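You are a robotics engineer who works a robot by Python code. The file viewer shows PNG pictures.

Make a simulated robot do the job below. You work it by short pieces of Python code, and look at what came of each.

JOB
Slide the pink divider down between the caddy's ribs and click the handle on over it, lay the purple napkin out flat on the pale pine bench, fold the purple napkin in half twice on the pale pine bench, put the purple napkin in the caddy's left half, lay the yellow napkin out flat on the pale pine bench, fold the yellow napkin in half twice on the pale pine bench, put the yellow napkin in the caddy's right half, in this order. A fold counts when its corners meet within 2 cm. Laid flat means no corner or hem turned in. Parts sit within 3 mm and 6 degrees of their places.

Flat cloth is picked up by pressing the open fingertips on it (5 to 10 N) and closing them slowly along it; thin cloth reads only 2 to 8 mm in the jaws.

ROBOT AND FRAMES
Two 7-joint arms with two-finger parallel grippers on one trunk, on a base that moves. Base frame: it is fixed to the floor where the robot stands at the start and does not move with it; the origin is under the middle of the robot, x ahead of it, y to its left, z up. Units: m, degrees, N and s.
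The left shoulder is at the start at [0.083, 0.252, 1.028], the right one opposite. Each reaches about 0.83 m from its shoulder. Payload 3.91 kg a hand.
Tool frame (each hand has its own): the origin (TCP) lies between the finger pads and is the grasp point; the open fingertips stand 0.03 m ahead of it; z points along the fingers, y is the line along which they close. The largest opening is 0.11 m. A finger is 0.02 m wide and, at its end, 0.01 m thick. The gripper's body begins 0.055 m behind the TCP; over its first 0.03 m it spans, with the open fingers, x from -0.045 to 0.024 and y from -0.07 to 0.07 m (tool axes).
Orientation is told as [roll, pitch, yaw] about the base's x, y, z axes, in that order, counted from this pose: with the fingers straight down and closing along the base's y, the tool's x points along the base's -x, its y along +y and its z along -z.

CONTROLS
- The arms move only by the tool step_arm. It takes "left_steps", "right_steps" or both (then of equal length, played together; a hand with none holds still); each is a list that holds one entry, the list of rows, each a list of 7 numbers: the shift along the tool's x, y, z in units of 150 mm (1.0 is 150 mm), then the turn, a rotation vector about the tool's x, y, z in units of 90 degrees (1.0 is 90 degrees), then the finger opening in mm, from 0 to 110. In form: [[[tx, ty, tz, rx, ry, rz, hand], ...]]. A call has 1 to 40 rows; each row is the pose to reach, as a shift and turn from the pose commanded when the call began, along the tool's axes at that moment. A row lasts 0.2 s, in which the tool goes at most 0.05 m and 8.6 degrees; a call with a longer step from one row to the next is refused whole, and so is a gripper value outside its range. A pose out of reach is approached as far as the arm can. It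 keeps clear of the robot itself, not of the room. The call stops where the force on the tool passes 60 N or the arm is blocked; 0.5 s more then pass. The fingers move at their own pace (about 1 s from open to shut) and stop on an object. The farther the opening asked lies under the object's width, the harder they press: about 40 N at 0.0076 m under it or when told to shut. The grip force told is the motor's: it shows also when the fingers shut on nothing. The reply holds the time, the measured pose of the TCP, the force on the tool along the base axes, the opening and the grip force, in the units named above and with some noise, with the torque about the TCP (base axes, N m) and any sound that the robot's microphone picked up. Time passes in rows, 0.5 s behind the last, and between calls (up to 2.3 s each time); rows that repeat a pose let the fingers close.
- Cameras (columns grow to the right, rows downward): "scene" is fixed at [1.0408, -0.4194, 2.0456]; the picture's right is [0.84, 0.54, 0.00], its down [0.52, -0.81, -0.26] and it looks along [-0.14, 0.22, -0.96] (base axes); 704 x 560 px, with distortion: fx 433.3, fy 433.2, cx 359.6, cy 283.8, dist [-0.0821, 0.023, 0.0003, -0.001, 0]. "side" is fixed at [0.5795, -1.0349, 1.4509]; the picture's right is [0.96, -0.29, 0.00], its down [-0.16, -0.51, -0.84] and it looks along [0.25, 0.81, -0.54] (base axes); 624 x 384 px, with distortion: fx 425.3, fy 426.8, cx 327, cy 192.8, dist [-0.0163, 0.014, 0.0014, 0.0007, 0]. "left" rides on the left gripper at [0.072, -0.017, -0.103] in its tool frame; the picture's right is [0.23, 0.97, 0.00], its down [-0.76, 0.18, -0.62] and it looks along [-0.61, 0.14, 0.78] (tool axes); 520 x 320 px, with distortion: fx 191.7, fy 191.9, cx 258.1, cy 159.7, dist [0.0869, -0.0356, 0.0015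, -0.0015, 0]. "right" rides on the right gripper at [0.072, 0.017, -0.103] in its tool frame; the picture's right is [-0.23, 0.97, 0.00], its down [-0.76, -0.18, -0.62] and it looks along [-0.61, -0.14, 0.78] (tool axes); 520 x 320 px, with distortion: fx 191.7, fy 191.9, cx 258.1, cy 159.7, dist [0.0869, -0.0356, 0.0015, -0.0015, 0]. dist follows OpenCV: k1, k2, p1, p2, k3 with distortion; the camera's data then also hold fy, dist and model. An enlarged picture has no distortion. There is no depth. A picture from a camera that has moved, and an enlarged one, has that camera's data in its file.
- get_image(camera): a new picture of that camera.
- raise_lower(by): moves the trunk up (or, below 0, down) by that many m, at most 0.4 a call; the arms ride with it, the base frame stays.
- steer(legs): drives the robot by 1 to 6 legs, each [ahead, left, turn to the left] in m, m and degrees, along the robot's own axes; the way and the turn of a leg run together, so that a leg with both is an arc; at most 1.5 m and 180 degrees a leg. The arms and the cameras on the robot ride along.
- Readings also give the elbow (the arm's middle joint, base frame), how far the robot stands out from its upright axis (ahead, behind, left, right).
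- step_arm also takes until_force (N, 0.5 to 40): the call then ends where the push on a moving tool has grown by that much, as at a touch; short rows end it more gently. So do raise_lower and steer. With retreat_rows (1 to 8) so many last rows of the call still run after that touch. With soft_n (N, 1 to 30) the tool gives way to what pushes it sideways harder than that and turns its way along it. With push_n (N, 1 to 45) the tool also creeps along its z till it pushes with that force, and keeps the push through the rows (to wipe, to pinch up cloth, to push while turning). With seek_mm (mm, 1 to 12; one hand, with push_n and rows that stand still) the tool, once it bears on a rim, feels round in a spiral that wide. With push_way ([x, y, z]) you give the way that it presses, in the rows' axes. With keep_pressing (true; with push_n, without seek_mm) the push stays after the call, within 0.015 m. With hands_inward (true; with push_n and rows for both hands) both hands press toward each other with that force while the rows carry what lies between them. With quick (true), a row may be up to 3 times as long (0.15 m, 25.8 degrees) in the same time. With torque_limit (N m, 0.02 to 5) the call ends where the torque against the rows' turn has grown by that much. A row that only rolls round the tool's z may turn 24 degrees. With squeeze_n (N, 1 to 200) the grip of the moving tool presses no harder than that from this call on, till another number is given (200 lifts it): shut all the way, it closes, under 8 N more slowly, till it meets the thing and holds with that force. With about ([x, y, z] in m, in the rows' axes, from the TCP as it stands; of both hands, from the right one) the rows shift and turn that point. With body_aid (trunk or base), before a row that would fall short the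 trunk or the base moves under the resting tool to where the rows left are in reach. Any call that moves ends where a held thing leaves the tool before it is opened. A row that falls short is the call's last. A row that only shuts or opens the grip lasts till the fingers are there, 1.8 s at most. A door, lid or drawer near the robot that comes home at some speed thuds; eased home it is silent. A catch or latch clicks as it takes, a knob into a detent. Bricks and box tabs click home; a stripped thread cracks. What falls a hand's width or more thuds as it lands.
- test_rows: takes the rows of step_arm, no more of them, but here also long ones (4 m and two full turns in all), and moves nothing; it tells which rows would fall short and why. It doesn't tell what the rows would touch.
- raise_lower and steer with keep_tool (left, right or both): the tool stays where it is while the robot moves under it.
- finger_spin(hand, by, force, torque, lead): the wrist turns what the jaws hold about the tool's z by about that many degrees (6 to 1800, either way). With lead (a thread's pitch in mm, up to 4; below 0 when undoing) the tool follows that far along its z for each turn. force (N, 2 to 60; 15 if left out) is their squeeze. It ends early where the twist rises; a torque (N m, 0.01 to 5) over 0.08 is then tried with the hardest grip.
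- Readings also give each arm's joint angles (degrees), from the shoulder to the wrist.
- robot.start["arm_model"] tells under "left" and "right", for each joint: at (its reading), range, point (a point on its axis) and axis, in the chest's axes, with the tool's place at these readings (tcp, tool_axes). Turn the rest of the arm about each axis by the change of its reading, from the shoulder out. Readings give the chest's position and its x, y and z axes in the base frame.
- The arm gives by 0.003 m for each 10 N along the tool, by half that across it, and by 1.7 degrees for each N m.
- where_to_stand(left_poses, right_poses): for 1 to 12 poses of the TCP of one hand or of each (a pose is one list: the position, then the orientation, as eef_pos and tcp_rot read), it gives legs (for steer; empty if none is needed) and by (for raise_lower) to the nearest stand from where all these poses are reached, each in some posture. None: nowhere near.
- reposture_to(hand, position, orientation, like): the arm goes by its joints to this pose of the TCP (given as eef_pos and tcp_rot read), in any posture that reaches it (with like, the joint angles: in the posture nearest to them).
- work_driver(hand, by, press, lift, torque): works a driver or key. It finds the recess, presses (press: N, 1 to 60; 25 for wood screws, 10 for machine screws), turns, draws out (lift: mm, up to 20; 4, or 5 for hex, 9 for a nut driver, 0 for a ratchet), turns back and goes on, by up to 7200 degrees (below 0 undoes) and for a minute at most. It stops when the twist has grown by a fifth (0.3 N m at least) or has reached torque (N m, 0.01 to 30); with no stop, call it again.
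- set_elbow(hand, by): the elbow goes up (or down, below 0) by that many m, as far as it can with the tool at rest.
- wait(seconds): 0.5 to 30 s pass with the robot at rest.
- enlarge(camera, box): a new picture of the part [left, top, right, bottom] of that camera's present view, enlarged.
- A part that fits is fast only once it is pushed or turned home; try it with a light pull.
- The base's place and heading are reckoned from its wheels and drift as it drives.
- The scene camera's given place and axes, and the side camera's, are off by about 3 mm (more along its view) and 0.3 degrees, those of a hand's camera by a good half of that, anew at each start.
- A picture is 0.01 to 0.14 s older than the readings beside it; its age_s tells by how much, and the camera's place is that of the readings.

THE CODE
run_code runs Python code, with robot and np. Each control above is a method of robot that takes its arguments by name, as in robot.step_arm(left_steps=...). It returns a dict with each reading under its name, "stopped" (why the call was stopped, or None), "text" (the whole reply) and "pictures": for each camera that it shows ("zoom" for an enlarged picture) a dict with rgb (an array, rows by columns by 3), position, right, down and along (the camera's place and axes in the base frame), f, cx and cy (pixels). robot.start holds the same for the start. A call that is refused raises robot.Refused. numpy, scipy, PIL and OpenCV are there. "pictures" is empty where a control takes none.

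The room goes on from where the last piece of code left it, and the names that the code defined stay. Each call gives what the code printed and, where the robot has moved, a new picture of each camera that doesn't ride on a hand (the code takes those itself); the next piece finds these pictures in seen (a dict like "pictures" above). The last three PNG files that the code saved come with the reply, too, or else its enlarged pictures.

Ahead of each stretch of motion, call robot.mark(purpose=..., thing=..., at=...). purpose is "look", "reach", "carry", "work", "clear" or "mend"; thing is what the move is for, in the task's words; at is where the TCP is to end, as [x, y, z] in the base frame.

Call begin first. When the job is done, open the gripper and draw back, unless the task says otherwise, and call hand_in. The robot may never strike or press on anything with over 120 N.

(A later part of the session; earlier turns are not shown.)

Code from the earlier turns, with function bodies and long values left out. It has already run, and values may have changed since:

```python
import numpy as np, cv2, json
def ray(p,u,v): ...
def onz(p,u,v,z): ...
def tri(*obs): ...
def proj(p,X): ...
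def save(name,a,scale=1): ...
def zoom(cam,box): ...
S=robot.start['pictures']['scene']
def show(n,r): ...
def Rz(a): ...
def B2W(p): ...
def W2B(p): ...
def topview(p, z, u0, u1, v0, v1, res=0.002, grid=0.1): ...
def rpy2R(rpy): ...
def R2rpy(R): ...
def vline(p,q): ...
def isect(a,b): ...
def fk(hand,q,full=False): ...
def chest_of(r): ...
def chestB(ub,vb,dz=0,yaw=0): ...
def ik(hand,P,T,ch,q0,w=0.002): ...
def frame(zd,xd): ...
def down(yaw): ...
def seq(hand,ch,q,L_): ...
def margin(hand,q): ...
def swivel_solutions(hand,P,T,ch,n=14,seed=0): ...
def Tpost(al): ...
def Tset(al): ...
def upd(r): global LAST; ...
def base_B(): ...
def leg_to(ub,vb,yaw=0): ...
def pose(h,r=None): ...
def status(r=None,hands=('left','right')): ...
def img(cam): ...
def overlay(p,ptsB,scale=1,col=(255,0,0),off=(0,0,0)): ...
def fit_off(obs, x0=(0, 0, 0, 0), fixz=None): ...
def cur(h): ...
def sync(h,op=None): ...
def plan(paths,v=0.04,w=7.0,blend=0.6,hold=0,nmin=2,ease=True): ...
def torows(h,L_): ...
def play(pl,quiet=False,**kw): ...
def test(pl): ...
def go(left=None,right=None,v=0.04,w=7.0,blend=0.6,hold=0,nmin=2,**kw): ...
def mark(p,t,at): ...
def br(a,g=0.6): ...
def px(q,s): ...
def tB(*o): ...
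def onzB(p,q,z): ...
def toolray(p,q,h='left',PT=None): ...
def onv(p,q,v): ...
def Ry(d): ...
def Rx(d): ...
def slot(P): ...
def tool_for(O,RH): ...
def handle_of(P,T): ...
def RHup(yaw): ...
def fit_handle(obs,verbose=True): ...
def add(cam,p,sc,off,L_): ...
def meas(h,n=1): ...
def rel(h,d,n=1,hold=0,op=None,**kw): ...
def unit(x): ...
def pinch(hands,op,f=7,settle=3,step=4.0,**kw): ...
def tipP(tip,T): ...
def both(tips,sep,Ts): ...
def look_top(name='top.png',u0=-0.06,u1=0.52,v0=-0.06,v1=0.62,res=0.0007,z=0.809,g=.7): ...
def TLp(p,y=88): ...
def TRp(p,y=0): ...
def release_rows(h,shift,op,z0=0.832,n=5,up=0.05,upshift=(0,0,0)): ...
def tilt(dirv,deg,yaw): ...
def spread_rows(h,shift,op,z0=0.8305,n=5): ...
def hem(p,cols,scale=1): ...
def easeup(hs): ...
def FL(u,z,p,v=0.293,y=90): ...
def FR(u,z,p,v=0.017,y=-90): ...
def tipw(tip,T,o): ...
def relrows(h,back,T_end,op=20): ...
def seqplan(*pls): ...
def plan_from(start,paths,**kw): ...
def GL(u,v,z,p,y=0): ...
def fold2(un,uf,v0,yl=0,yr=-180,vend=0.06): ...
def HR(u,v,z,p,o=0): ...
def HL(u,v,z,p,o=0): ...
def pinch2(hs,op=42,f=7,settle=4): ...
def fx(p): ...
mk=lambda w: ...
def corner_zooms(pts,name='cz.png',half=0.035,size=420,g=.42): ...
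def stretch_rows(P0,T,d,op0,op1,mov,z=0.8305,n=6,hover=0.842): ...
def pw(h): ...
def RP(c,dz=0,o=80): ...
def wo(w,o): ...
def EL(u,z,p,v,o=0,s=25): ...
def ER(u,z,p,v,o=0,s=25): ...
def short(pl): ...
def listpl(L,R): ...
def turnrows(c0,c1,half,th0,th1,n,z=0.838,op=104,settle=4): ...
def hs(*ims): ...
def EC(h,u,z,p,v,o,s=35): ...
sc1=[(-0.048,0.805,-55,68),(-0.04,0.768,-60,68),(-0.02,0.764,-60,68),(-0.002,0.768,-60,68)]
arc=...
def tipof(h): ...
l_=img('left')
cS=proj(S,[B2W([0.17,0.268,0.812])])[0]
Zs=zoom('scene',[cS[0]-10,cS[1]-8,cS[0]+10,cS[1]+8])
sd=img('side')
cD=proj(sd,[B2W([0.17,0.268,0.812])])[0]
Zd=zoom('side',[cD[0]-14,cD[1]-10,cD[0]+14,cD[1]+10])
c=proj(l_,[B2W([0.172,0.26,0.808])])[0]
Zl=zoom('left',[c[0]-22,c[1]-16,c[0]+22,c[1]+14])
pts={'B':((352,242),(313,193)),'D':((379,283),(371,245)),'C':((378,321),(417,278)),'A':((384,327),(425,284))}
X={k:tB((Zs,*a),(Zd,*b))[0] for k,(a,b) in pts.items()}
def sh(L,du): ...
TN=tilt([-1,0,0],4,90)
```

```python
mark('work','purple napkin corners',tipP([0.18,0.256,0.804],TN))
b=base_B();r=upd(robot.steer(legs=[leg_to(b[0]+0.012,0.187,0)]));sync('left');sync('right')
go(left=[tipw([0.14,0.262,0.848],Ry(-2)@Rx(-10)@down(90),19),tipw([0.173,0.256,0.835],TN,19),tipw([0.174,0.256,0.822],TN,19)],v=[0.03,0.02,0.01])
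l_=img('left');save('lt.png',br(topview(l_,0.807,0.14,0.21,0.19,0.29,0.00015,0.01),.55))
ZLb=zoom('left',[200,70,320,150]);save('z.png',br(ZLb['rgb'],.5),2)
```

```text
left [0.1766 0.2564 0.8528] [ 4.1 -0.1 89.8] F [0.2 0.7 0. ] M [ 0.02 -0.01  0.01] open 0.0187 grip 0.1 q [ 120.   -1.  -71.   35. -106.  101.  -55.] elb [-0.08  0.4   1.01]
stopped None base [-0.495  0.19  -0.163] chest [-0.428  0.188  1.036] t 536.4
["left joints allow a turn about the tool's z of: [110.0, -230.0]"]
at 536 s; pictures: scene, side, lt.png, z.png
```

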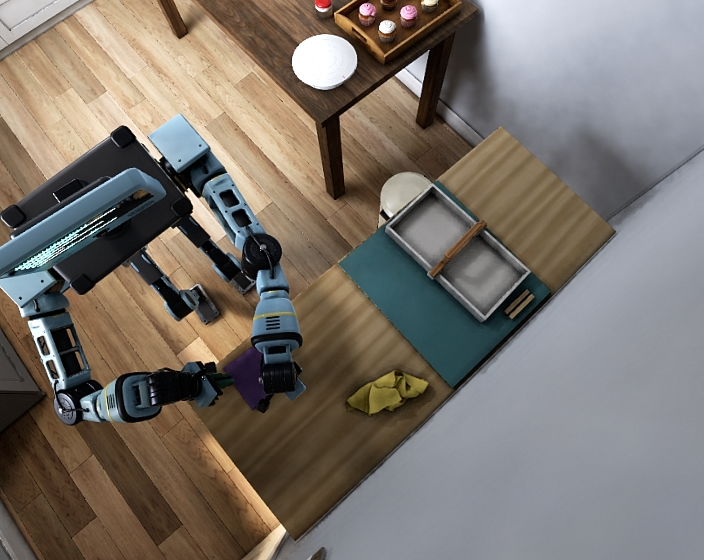

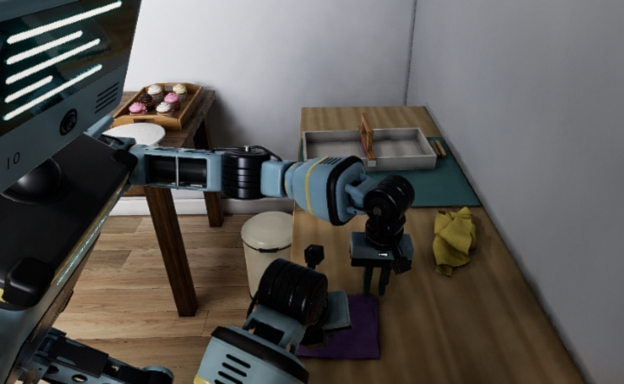

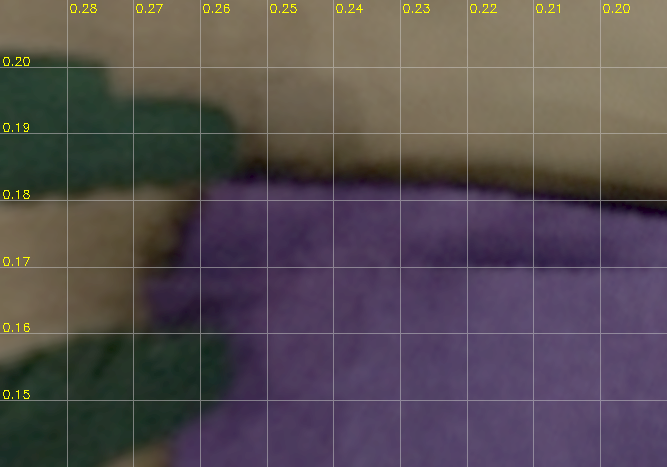

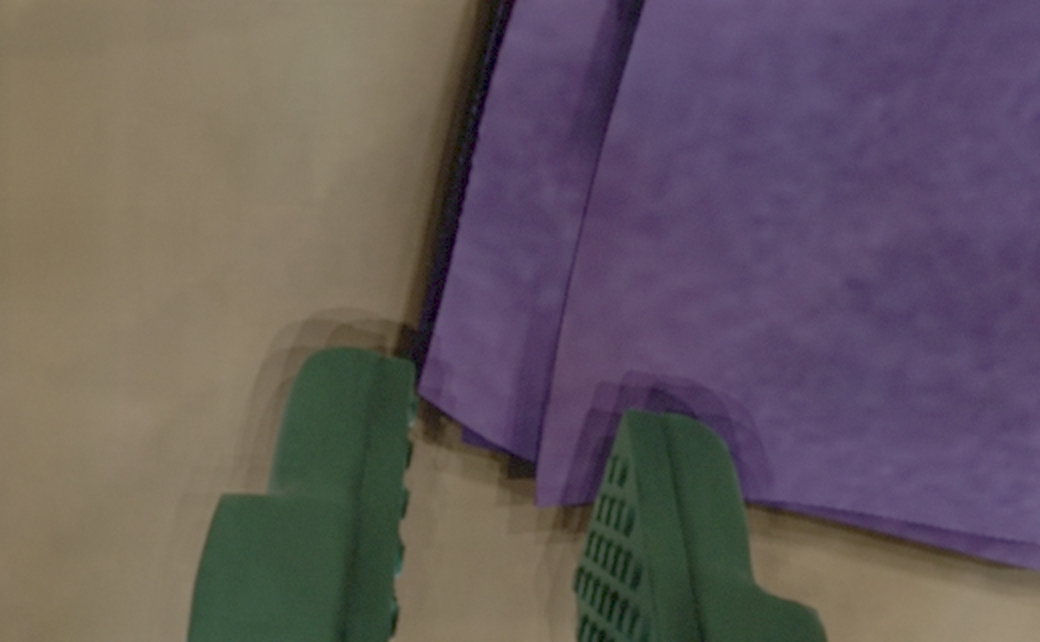

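```python
go(left=[tipw([0.1758,0.2555,0.816],TN,18),tipw([0.1758,0.2555,0.8095],TN,18)],v=0.008)
P0=cur('left')[0]
rows=[(P0,TN,18)]*5+[(P0+[(18-o)/2000,0,0],TN,o) for o in (14,10,6,2.5)]+[(P0+[0.00775,0,0],TN,2.5)]
r=play({'left':rows},push_n=3.5,push_way=pw('left'))
ZLb=zoom('left',[200,70,320,150]);save('z.png',br(ZLb['rgb'],.5),2)
```

```text
left [0.1785 0.2552 0.8407] [ 3.9 -0.1 89.9] F [-0.4  0.4  0.2] M [ 0.03 -0.03 -0.01] open 0.0187 grip 0.0 q [ 120.   -2.  -71.   34. -106.  100.  -56.] elb [-0.08  0.4   1.01]
stopped None base [-0.495  0.19  -0.163] chest [-0.428  0.188  1.036] t 537.5
["left joints allow a turn about the tool's z of: [110.0, -230.0]"]
left [0.1863 0.2548 0.8316] [ 4.2  0.2 89.8] F [-1.1  0.8  1.7] M [-0.02  0.05 -0.01] open 0.0021 grip 0.5 q [ 120.   -6.  -72.   24. -107.   98.  -61.] elb [-0.08  0.38  1.01]
stopped None base [-0.495  0.19  -0.163] chest [-0.429  0.188  1.036] t 539.9
["left joints allow a turn about the tool's z of: [110.0, -230.0]"]
at 540 s; pictures: scene, side, z.png
```

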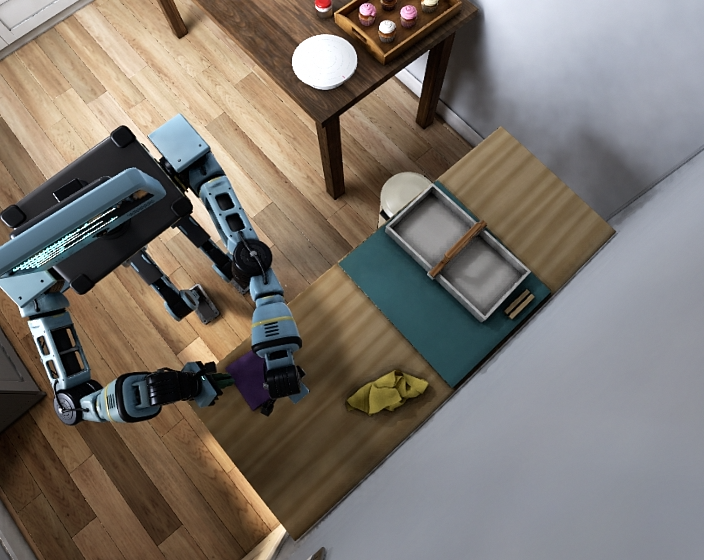

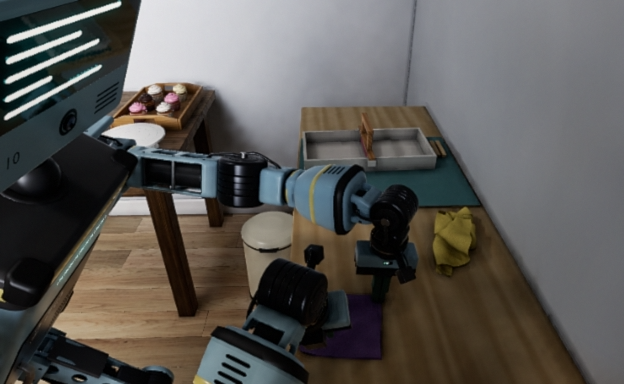

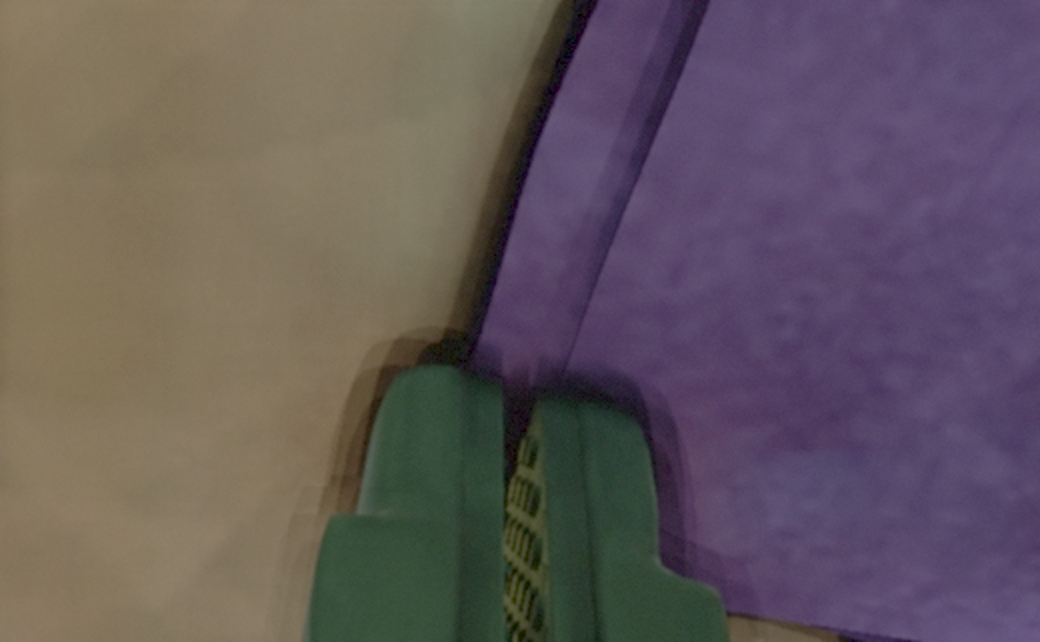

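```python
P0=cur('left')[0]
mark('reach','purple napkin',EL(0.066,0.85,-12,0.262,0,25)[0])
up={'left':[(P0+[0,0,0.005],TN,2.5),(P0+[-0.002,0,0.018],TN,8)]}
p2=plan_from(up,{'left':[tipw([0.15,0.265,0.85],Rx(-8)@down(90),8),EL(0.07,0.852,-12,0.262,8,25)]},v=0.03)
r=play(seqplan(up,p2))
p=look_top(name='top.png',u0=-0.04,u1=0.22,v0=0.06,v1=0.32,res=0.0004)
def cornerviews(P,hw=10):
    cS=proj(S,[B2W(P)])[0];Zs=zoom('scene',[cS[0]-hw,cS[1]-0.8*hw,cS[0]+hw,cS[1]+0.8*hw])
    sd=img('side');cD=proj(sd,[B2W(P)])[0];Zd=zoom('side',[cD[0]-1.4*hw,cD[1]-hw,cD[0]+1.4*hw,cD[1]+hw])
    save('a.png',br(Zs['rgb'],.42),1);save('b.png',br(Zd['rgb'],.42),1);return Zs,Zd
Zs,Zd=cornerviews([0.18,0.268,0.812])
```

```text
left [0.0645 0.2764 0.8764] [-13.3  24.2  85. ] F [-0.2 -0.2 -0.1] M [ 0.   -0.01  0.  ] open 0.0082 grip 0.1 q [ 103.   32.  -58.  103. -103.   86.  -30.] elb [-0.13  0.6   0.93]
stopped None base [-0.495  0.19  -0.163] chest [-0.429  0.188  1.036] t 542.1
["left joints allow a turn about the tool's z of: [140.0, -210.0]"]
at 542 s; pictures: scene, side, top.png, a.png, b.png
```

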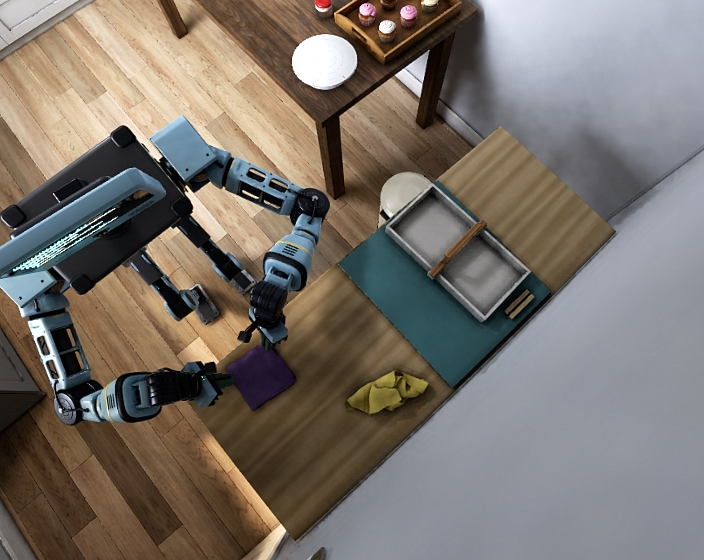

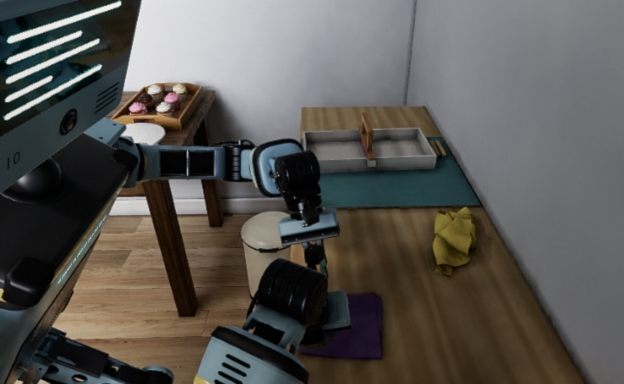

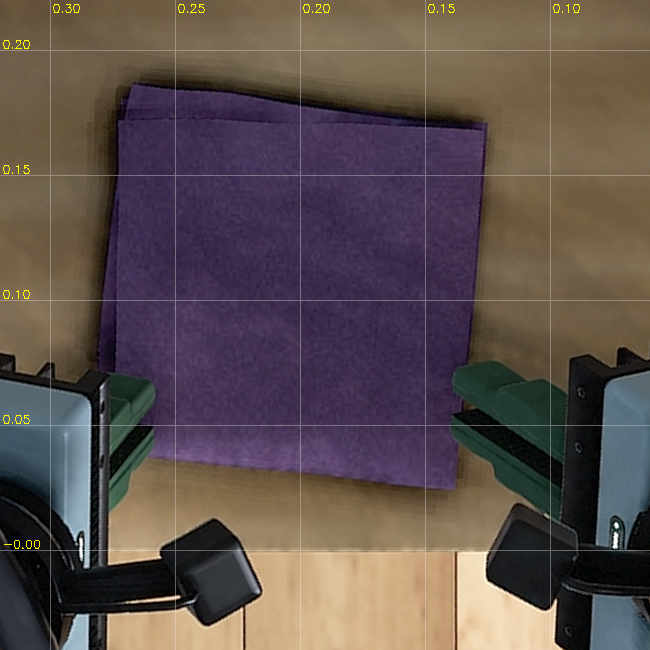

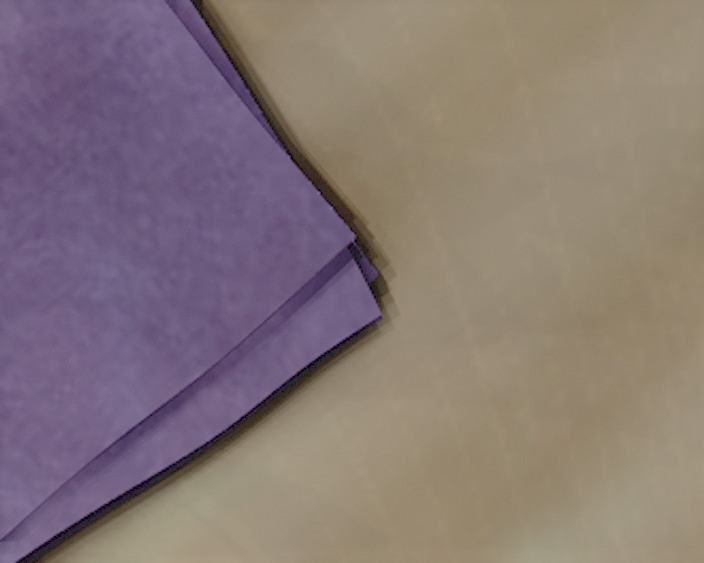

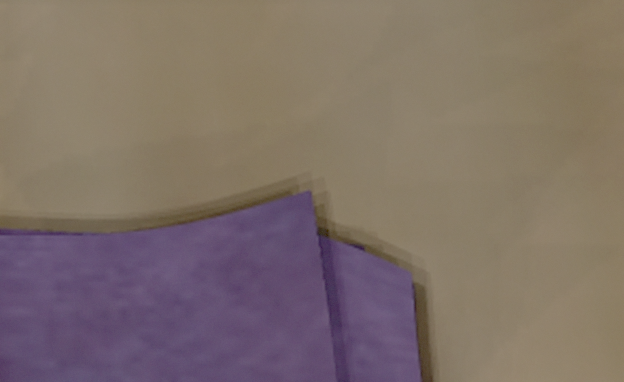

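```python
pts={'B':((355,238),(310,191)),'D':((378,277),(364,247)),'C':((382,317),(413,272)),'A':((378,318),(415,283))}
X={k:tB((Zs,*a),(Zd,*b))[0] for k,(a,b) in pts.items()};print(X)
for a in X:
    print(a,[round(1000*float(np.linalg.norm(X[a]-X[b])),1) for b in X])
l_=img('left');r_=img('right')
save('c.png',hs(l_['rgb'],r_['rgb']),1.3)
c=proj(l_,[B2W([0.11,0.268,0.808])])[0];Zl=zoom('left',[c[0]-95,c[1]-45,c[0]+95,c[1]+45]);save('z.png',br(Zl['rgb'],.5),2)
```

```text
{'B': array([0.1758, 0.2719, 0.8106]), 'D': array([0.1833, 0.2698, 0.8019]), 'C': array([0.1895, 0.2656, 0.8014]), 'A': array([0.1894, 0.2647, 0.8004])}
B [0.0, 11.7, 17.7, 18.5]
D [11.7, 0.0, 7.6, 8.1]
C [17.7, 7.6, 0.0, 1.4]
A [18.5, 8.1, 1.4, 0.0]
at 542 s; pictures: c.png, z.png
```

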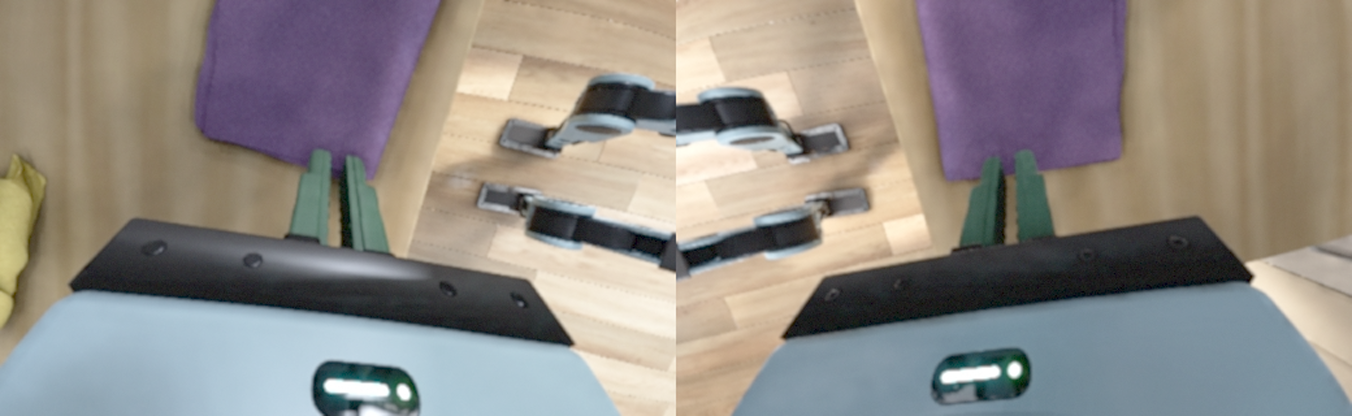

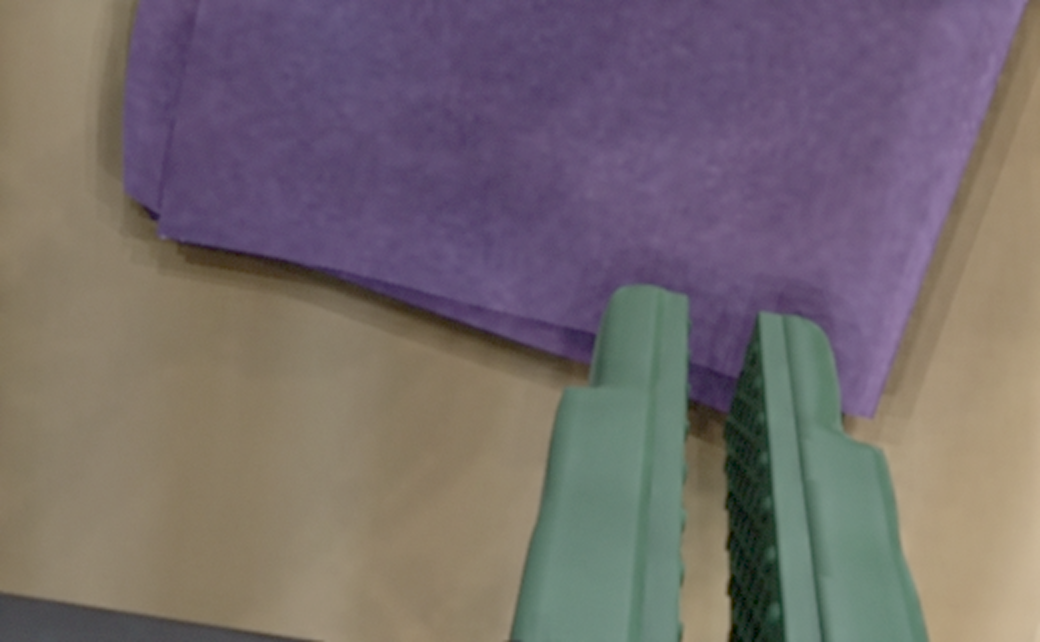

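```python
mark('reach','purple napkin',EL(0.083,0.808,0,0.248,8,25)[0])
go(left=[EL(0.083,0.83,-3,0.249,8,25),EL(0.083,0.819,0,0.248,8,25)],right=[ER(0.069,0.83,-3,0.146,8,25),ER(0.069,0.819,0,0.148,8,25)],v=0.015)
mark('carry','purple napkin',EL(0.016,0.808,0,0.245,8,25)[0])
ss=[0]*5+[0.08,0.25,0.5,0.75,0.92,1,1]
pl={'left':[EL(0.083-0.067*s,0.819,0,0.248-0.003*s,8,25) for s in ss],'right':[ER(0.069-0.053*s,0.819,0,0.148-0.004*s,8,25) for s in ss]}
print(pw('left'),pw('right'))
print(short(pl))
```

```text
left [0.0824 0.2603 0.8447] [-0.5 24.8 90. ] F [ 0.9 -0.5  0. ] M [ 0.02 -0.   -0.03] open 0.0082 grip 0.1 q [103.  26. -59.  88. -97.  89. -34.] elb [-0.11  0.56  0.93]
right [0.0697 0.1354 0.8453] [  0.4  25.1 -90. ] F [ 0.9  0.2 -0.4] M [-0.04  0.01 -0.02] open 0.0079 grip 0.2 q [ 100.   22.  -55.   90. -101.   92.  -32.] elb [-0.12 -0.17  0.91]
stopped None base [-0.495  0.19  -0.163] chest [-0.429  0.188  1.036] t 543.3
["left joints allow a turn about the tool's z of: [130.0, -210.0]", "right joints allow a turn about the tool's z of: [210.0, -140.0]"]
[-0.42261826174069944, 9.384010496231708e-17, 0.90630778703665] [-0.42261826174069944, -9.384010496231708e-17, 0.90630778703665]
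OK
at 543 s; pictures: scene, side
```

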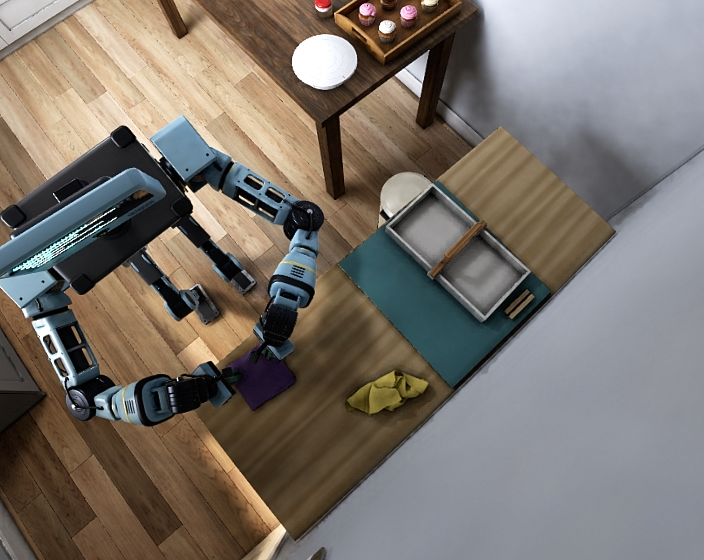

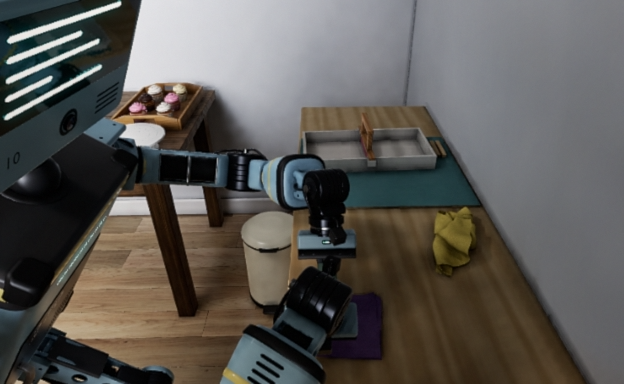

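```python
r=play(pl,push_n=5,push_way=pw('left'))
tl,tr=tipof('left'),tipof('right');print(tl,tr)
mark('reach','purple napkin',EC('left',-0.004,0.802,-60,0.25,0)[0])
up={'left':[EL(tl[0],tl[2]+dz,0,tl[1],8,25) for dz in (0.006,0.018)],'right':[ER(tr[0],tr[2]+dz,0,tr[1],8,25) for dz in (0.006,0.018)]}
p2=plan_from(up,{'left':[EL(0.0,0.852,-18,0.248,40,29),EL(-0.018,0.853,-42,0.248,64,35)],'right':[ER(0.0,0.852,-18,0.138,40,29),ER(-0.018,0.853,-42,0.135,64,35)]},v=0.03,w=8)
pl=seqplan(up,p2);print(short(pl));r=play(pl)
p=look_top(name='top.png',u0=-0.08,u1=0.18,v0=0.06,v1=0.32,res=0.0004)
l_=img('left');r_=img('right')
save('l.png',br(l_['rgb'],.55),2);save('r.png',br(r_['rgb'],.55),2)
```

```text
left [0.0162 0.2571 0.834 ] [-0.8 25.  89.9] F [1.2 0.5 5.9] M [-0.05 -0.02  0.  ] open 0.0081 grip 0.0 q [ 98.  31. -60. 105. -99.  87. -24.] elb [-0.14  0.59  0.91]
right [0.0167 0.1321 0.8336] [  0.5  24.8 -90. ] F [1.6 0.7 4.8] M [ 0.01 -0.03  0.04] open 0.0079 grip 0.1 q [  96.   26.  -56.  103. -102.   91.  -24.] elb [-0.13 -0.19  0.89]
stopped None base [-0.495  0.19  -0.163] chest [-0.429  0.188  1.036] t 546.0
["left joints allow a turn about the tool's z of: [140.0, -200.0]", "right joints allow a turn about the tool's z of: [200.0, -150.0]"]
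[0.0166 0.2445 0.8068] [0.017  0.1447 0.8064]
OK
left [-0.0332  0.2655  0.8688] [-47.3  25.5  65. ] F [-1.   0.1  0. ] M [ 0.   -0.01  0.  ] open 0.0642 grip 0.1 q [  87.   46.  -58.  139. -136.   68.  -20.] elb [-0.2   0.66  0.88]
right [-0.0336  0.1157  0.8685] [ 47.5  25.3 -65. ] F [ 0.2  0.5 -0.2] M [-0.04  0.02 -0.01] open 0.0642 grip 0.2 q [  83.   42.  -54.  138. -137.   71.  -23.] elb [-0.2  -0.27  0.87]
stopped None base [-0.495  0.19  -0.163] chest [-0.429  0.188  1.036] t 548.5
["left joints allow a turn about the tool's z of: [210.0, -250.0]", "right joints allow a turn about the tool's z of: [220.0, -220.0]"]
at 549 s; pictures: scene, side, top.png, l.png, r.png
```

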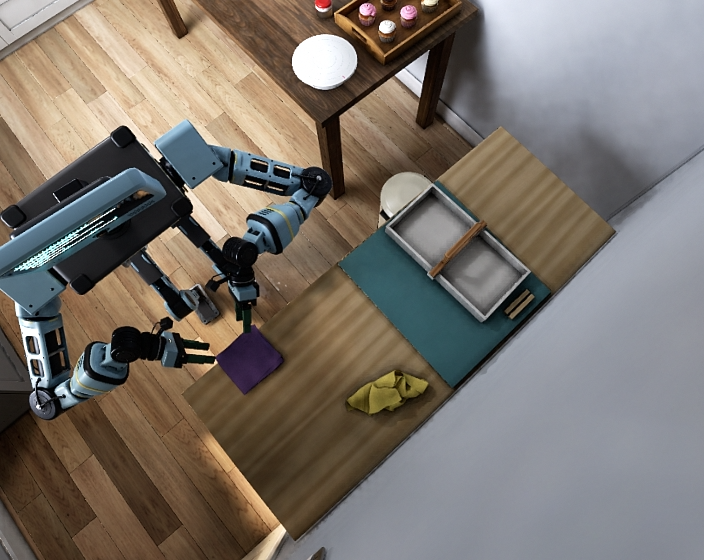

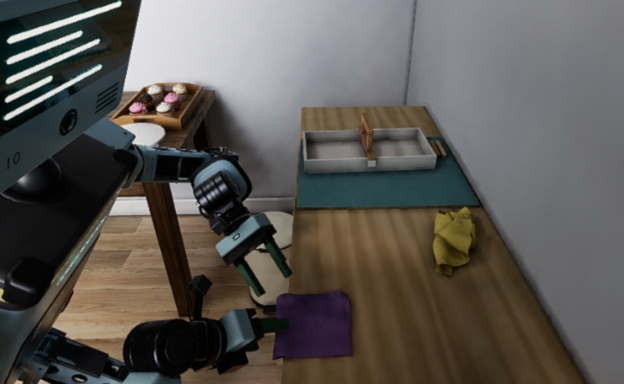

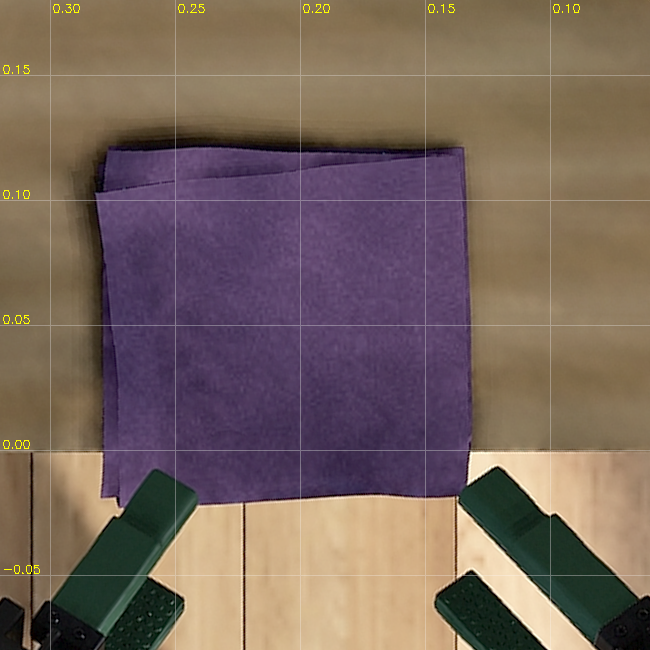

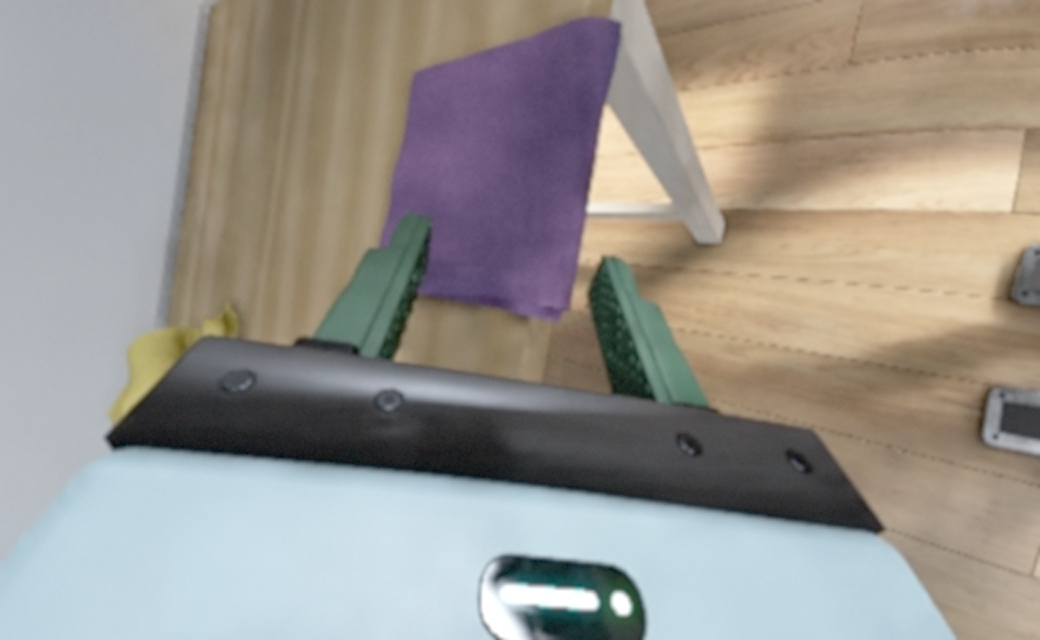

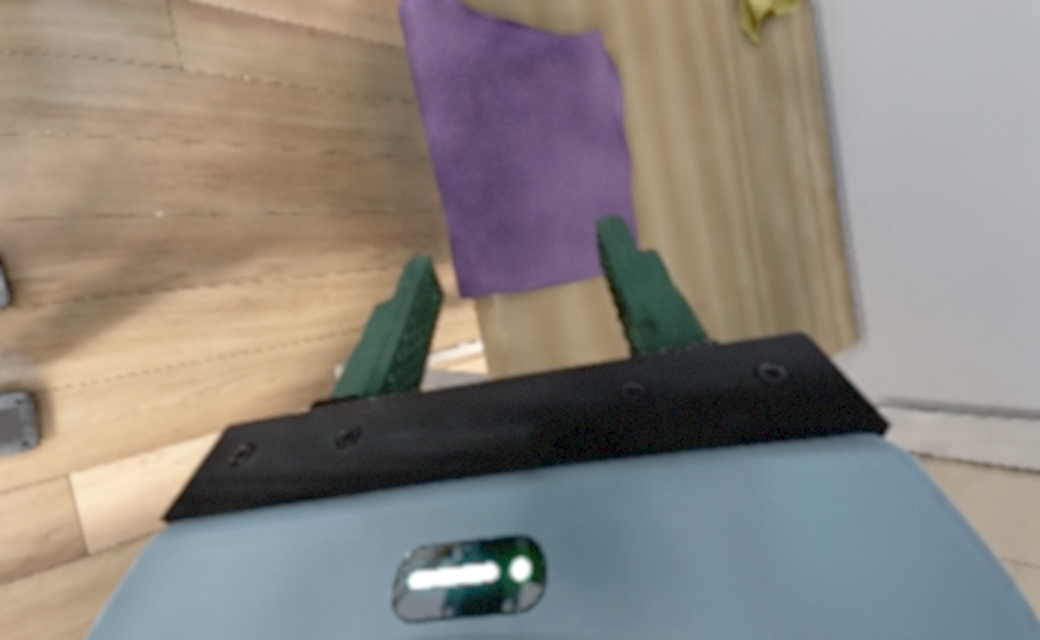

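```python
ZL=zoom('left',[245,120,325,185]);ZR=zoom('right',[170,0,260,60]);ZR2=zoom('right',[200,115,280,180]);ZL2=zoom('left',[265,0,345,55])
a=hs(ZL['rgb'],ZR['rgb']);b_=hs(ZL2['rgb'],ZR2['rgb']);w=min(a.shape[1],b_.shape[1])
save('c.png',np.vstack([a[:,:w],b_[:,:w]]),1)
print(tB((l_,*px((620,24),2)),(r_,*px((461,297),2))))
print(tB((l_,*px((569,309),2)),(r_,*px((400,8),2))))
ZS=zoom('side',[260,280,320,370]);save('s.png',br(ZS['rgb'],.45),1.5)
```

```text
(array([-0.0164,  0.1242,  0.7949]), [1.7, 1.7])
(array([-0.018 ,  0.2637,  0.7937]), [0.6, 0.6])
at 549 s; pictures: c.png, s.png
```

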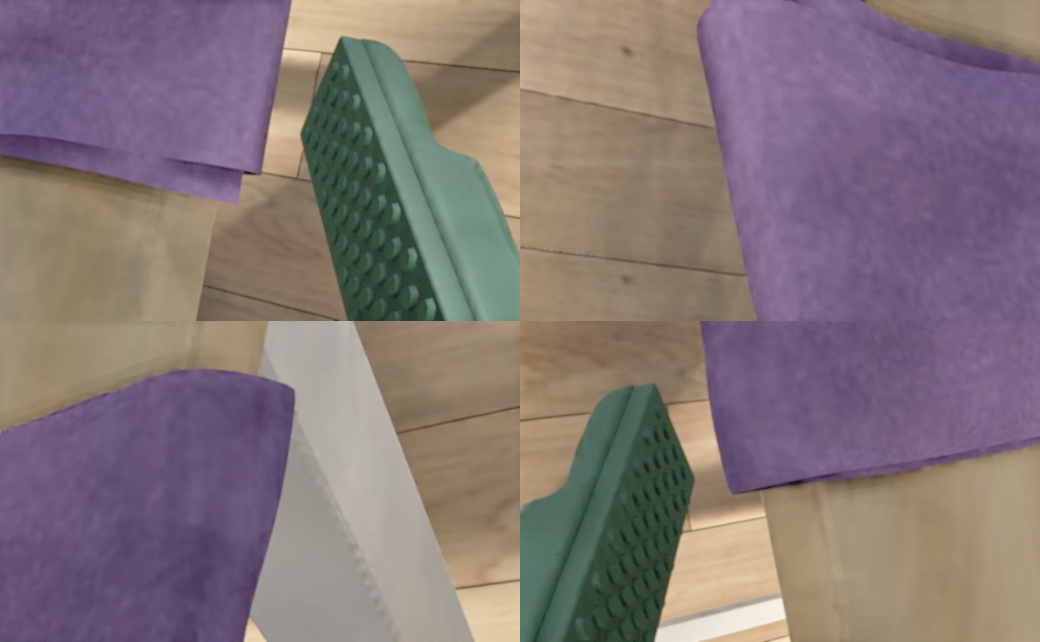

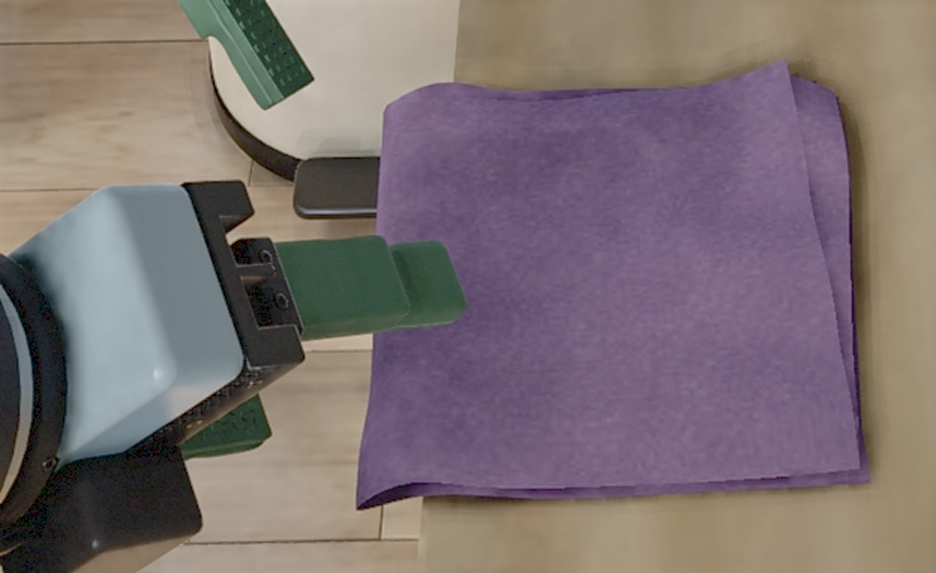

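```python
eL=onzB(ZL,(162,192),0.801)[0];eR=onzB(ZR2,(302,165),0.801)[0];print(eL,eR)
VL,VR=0.2615,0.128
sc1=[(-0.041,0.802,-54,64),(-0.034,0.778,-60,64),(-0.018,0.775,-60,64),(-0.006,0.778,-60,64)]
arc=[(-0.006,0.783,56),(-0.008,0.789,48),(-0.009,0.795,40),(-0.007,0.799,32),(-0.004,0.801,24),(-0.003,0.8015,17),(-0.003,0.8015,17)]
pl=plan({'left':[EC('left',u,z,p_,VL,o) for u,z,p_,o in sc1],'right':[EC('right',u,z,p_,VR,o) for u,z,p_,o in sc1]},v=[0.02,0.018,0.014,0.01],blend=0.35)
pl=seqplan(pl,{'left':[EC('left',u,z,-60,VL,o) for u,z,o in arc],'right':[EC('right',u,z,-60,VR,o) for u,z,o in arc]})
res=short(pl);print(res)
if res=='OK':
    r=play(pl)
    ZLb=zoom('left',[215,100,315,180]);ZRb=zoom('right',[205,100,305,180])
    save('c.png',hs(ZLb['rgb'],ZRb['rgb']),1.3)
    corner_zooms([(-0.012,0.268),(-0.012,0.14)],size=400)
```

```text
0.00020860232546916142 -0.00034619455900802447
OK
left [-0.0258  0.2702  0.8227] [-64.1  16.8  58.6] F [-0.3 -0.5 -0.4] M [ 0.01  0.03 -0.03] open 0.0174 grip 0.4 q [  58.   40.  -45.  138. -161.   58.  -40.] elb [-0.28  0.64  0.79]
right [-0.0249  0.119   0.8226] [ 64.3  16.8 -58.8] F [0.1 0.8 0.2] M [-0.03 -0.03  0.01] open 0.0175 grip 0.1 q [  56.   34.  -43.  137. -162.   60.  -44.] elb [-0.29 -0.24  0.76]
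stopped None base [-0.495  0.19  -0.163] chest [-0.429  0.188  1.036] t 552.6
["left joints allow a turn about the tool's z of: [140.0, -150.0]", "right joints allow a turn about the tool's z of: [120.0, -130.0]"]
at 553 s; pictures: scene, side, c.png, cz.png
```

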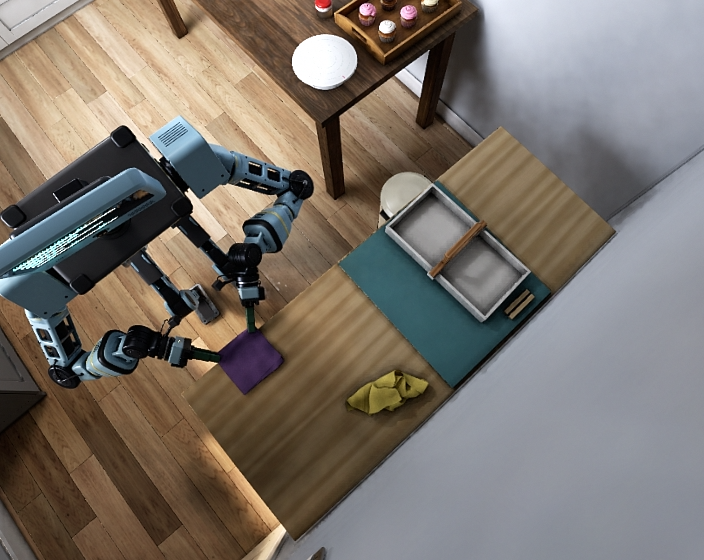

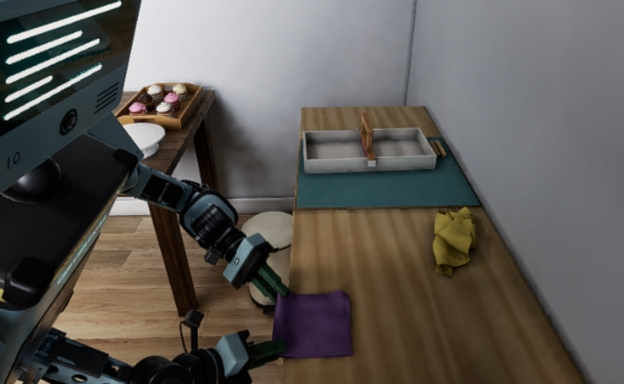

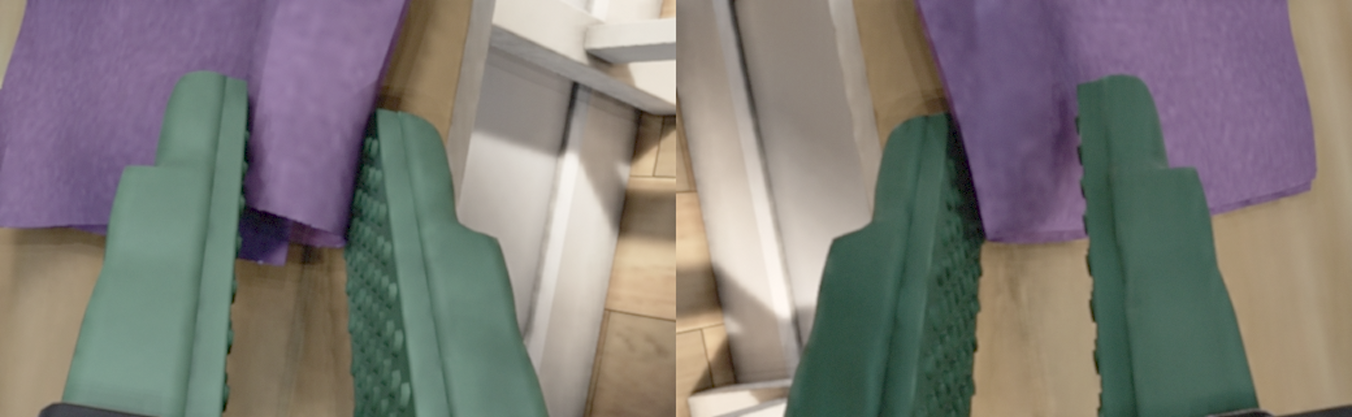

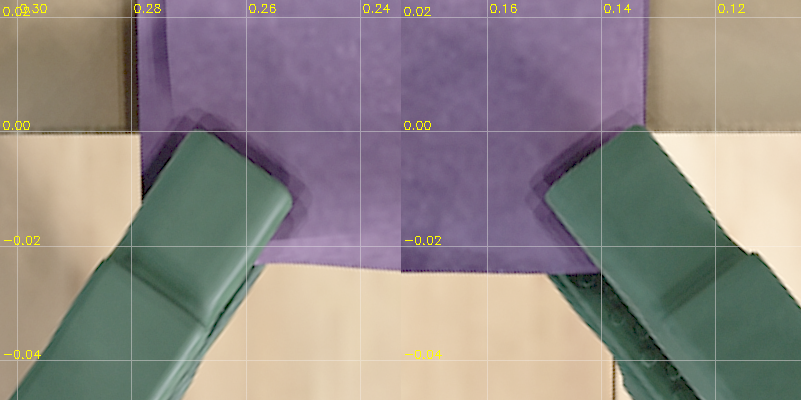

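```python
for pg,s in ((-70,35),(-75,35),(-72,40),(-76,40),(-80,40),(-76,45),(-82,45),(-85,50)):
    L=[EC('left',-0.004,0.8015,-60,VL,24),EC('left',-0.004,0.802,(pg-60)/2,VL,24,(s+35)/2),EC('left',-0.003,0.802,pg,VL,24,s),EC('left',-0.003,0.802,pg,VL,0,s),EC('left',-0.008,0.83,-58,VL,0,s)]
    print(pg,s,short({'left':L}))
```

```text
-70 35 OK
-75 35 OK
-72 40 OK
-76 40 OK
-80 40 OK
-76 45 OK
-82 45 OK
-85 50 OK
at 553 s; pictures: scene, side
```

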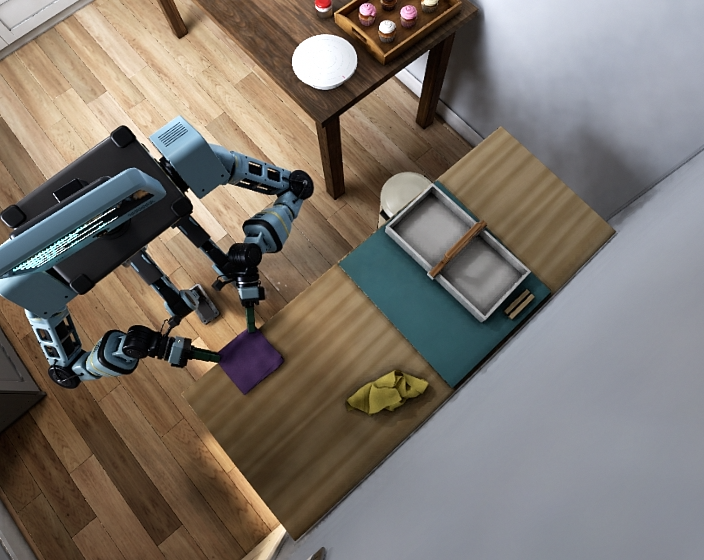

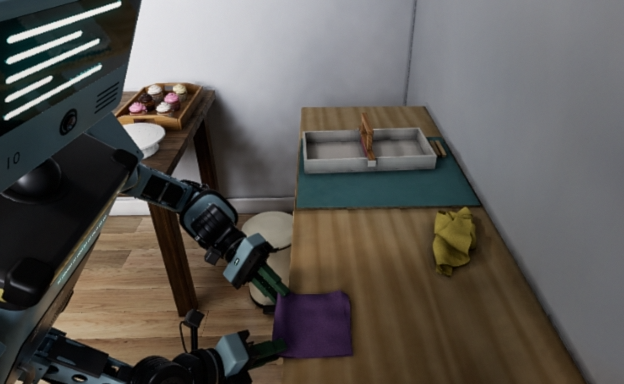

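```python
L=[EC('left',-0.0035,0.8015,p_,VL,o) for p_,o in ((-63,24),(-69,24),(-76,24),(-82,24),(-85,24),(-85,24))]
R=[EC('right',-0.003,0.8015,p_,VR,17) for p_ in (-61,-63,-66,-68,-70,-70)]
pl={'left':L,'right':R};res=short(pl);print(res)
if res=='OK':
    r=play(pl)
    ZLb=zoom('left',[215,100,315,180]);ZRb=zoom('right',[205,100,305,180])
    save('c.png',hs(ZLb['rgb'],ZRb['rgb']),1.3)
```

```text
OK
left [-0.0332  0.2714  0.8138] [-85.4   2.8  54.8] F [-0.1  1.  -0.2] M [ 0.04  0.   -0.02] open 0.0243 grip 0.0 q [  27.   19.  -24.  135. -164.   33.  -87.] elb [-0.42  0.54  0.71]
right [-0.0283  0.1178  0.8184] [ 73.   11.7 -56.6] F [-0.7  0.   0.3] M [-0.02  0.01  0.02] open 0.0175 grip 0.1 q [  37.   19.  -28.  137. -164.   55.  -73.] elb [-0.37 -0.16  0.71]
stopped None base [-0.495  0.19  -0.163] chest [-0.429  0.188  1.036] t 554.0
["left joints allow a turn about the tool's z of: [80.0, -70.0]", "right joints allow a turn about the tool's z of: [70.0, -100.0]"]
at 554 s; pictures: scene, side, c.png
```

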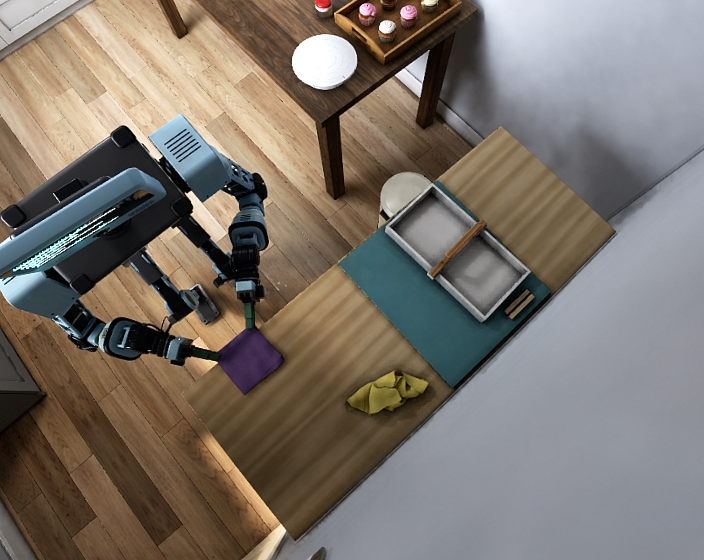

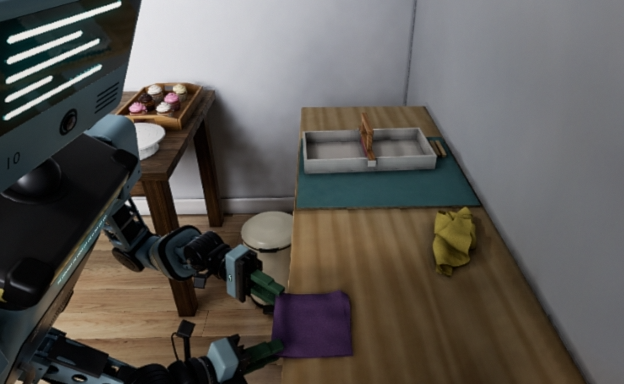

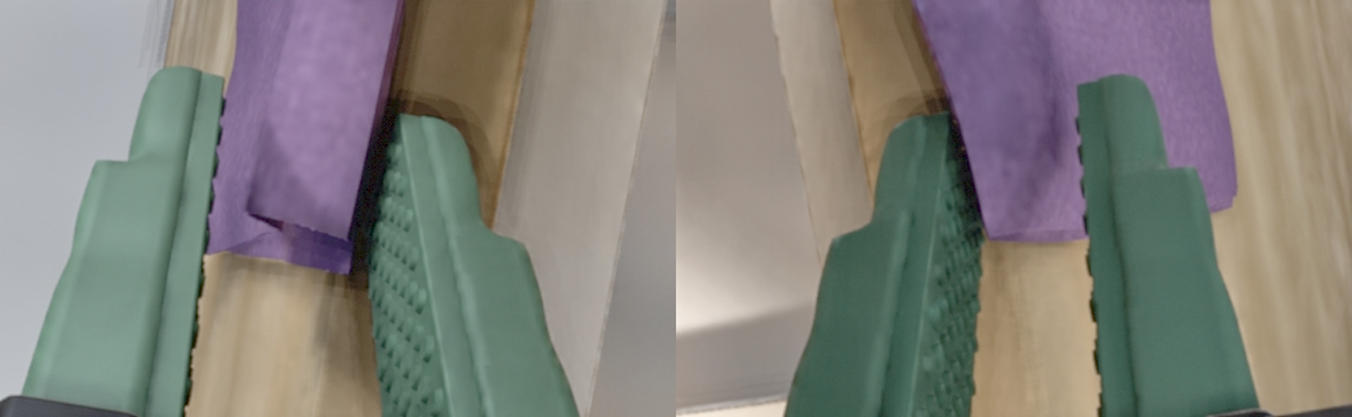

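```python
corner_zooms([(-0.005,0.25),(-0.005,0.19),(0.11,0.265)],size=400)
ZS=zoom('side',[260,280,320,370]);save('s.png',br(ZS['rgb'],.45),1.5)
r_=img('right');c=proj(r_,[B2W([-0.015,0.23,0.805])])[0];print(c)
l_=img('left');save('c.png',hs(l_['rgb'],r_['rgb']),1.3)
```

```text
[222.727  -5.21 ]
at 554 s; pictures: cz.png, s.png, c.png
```

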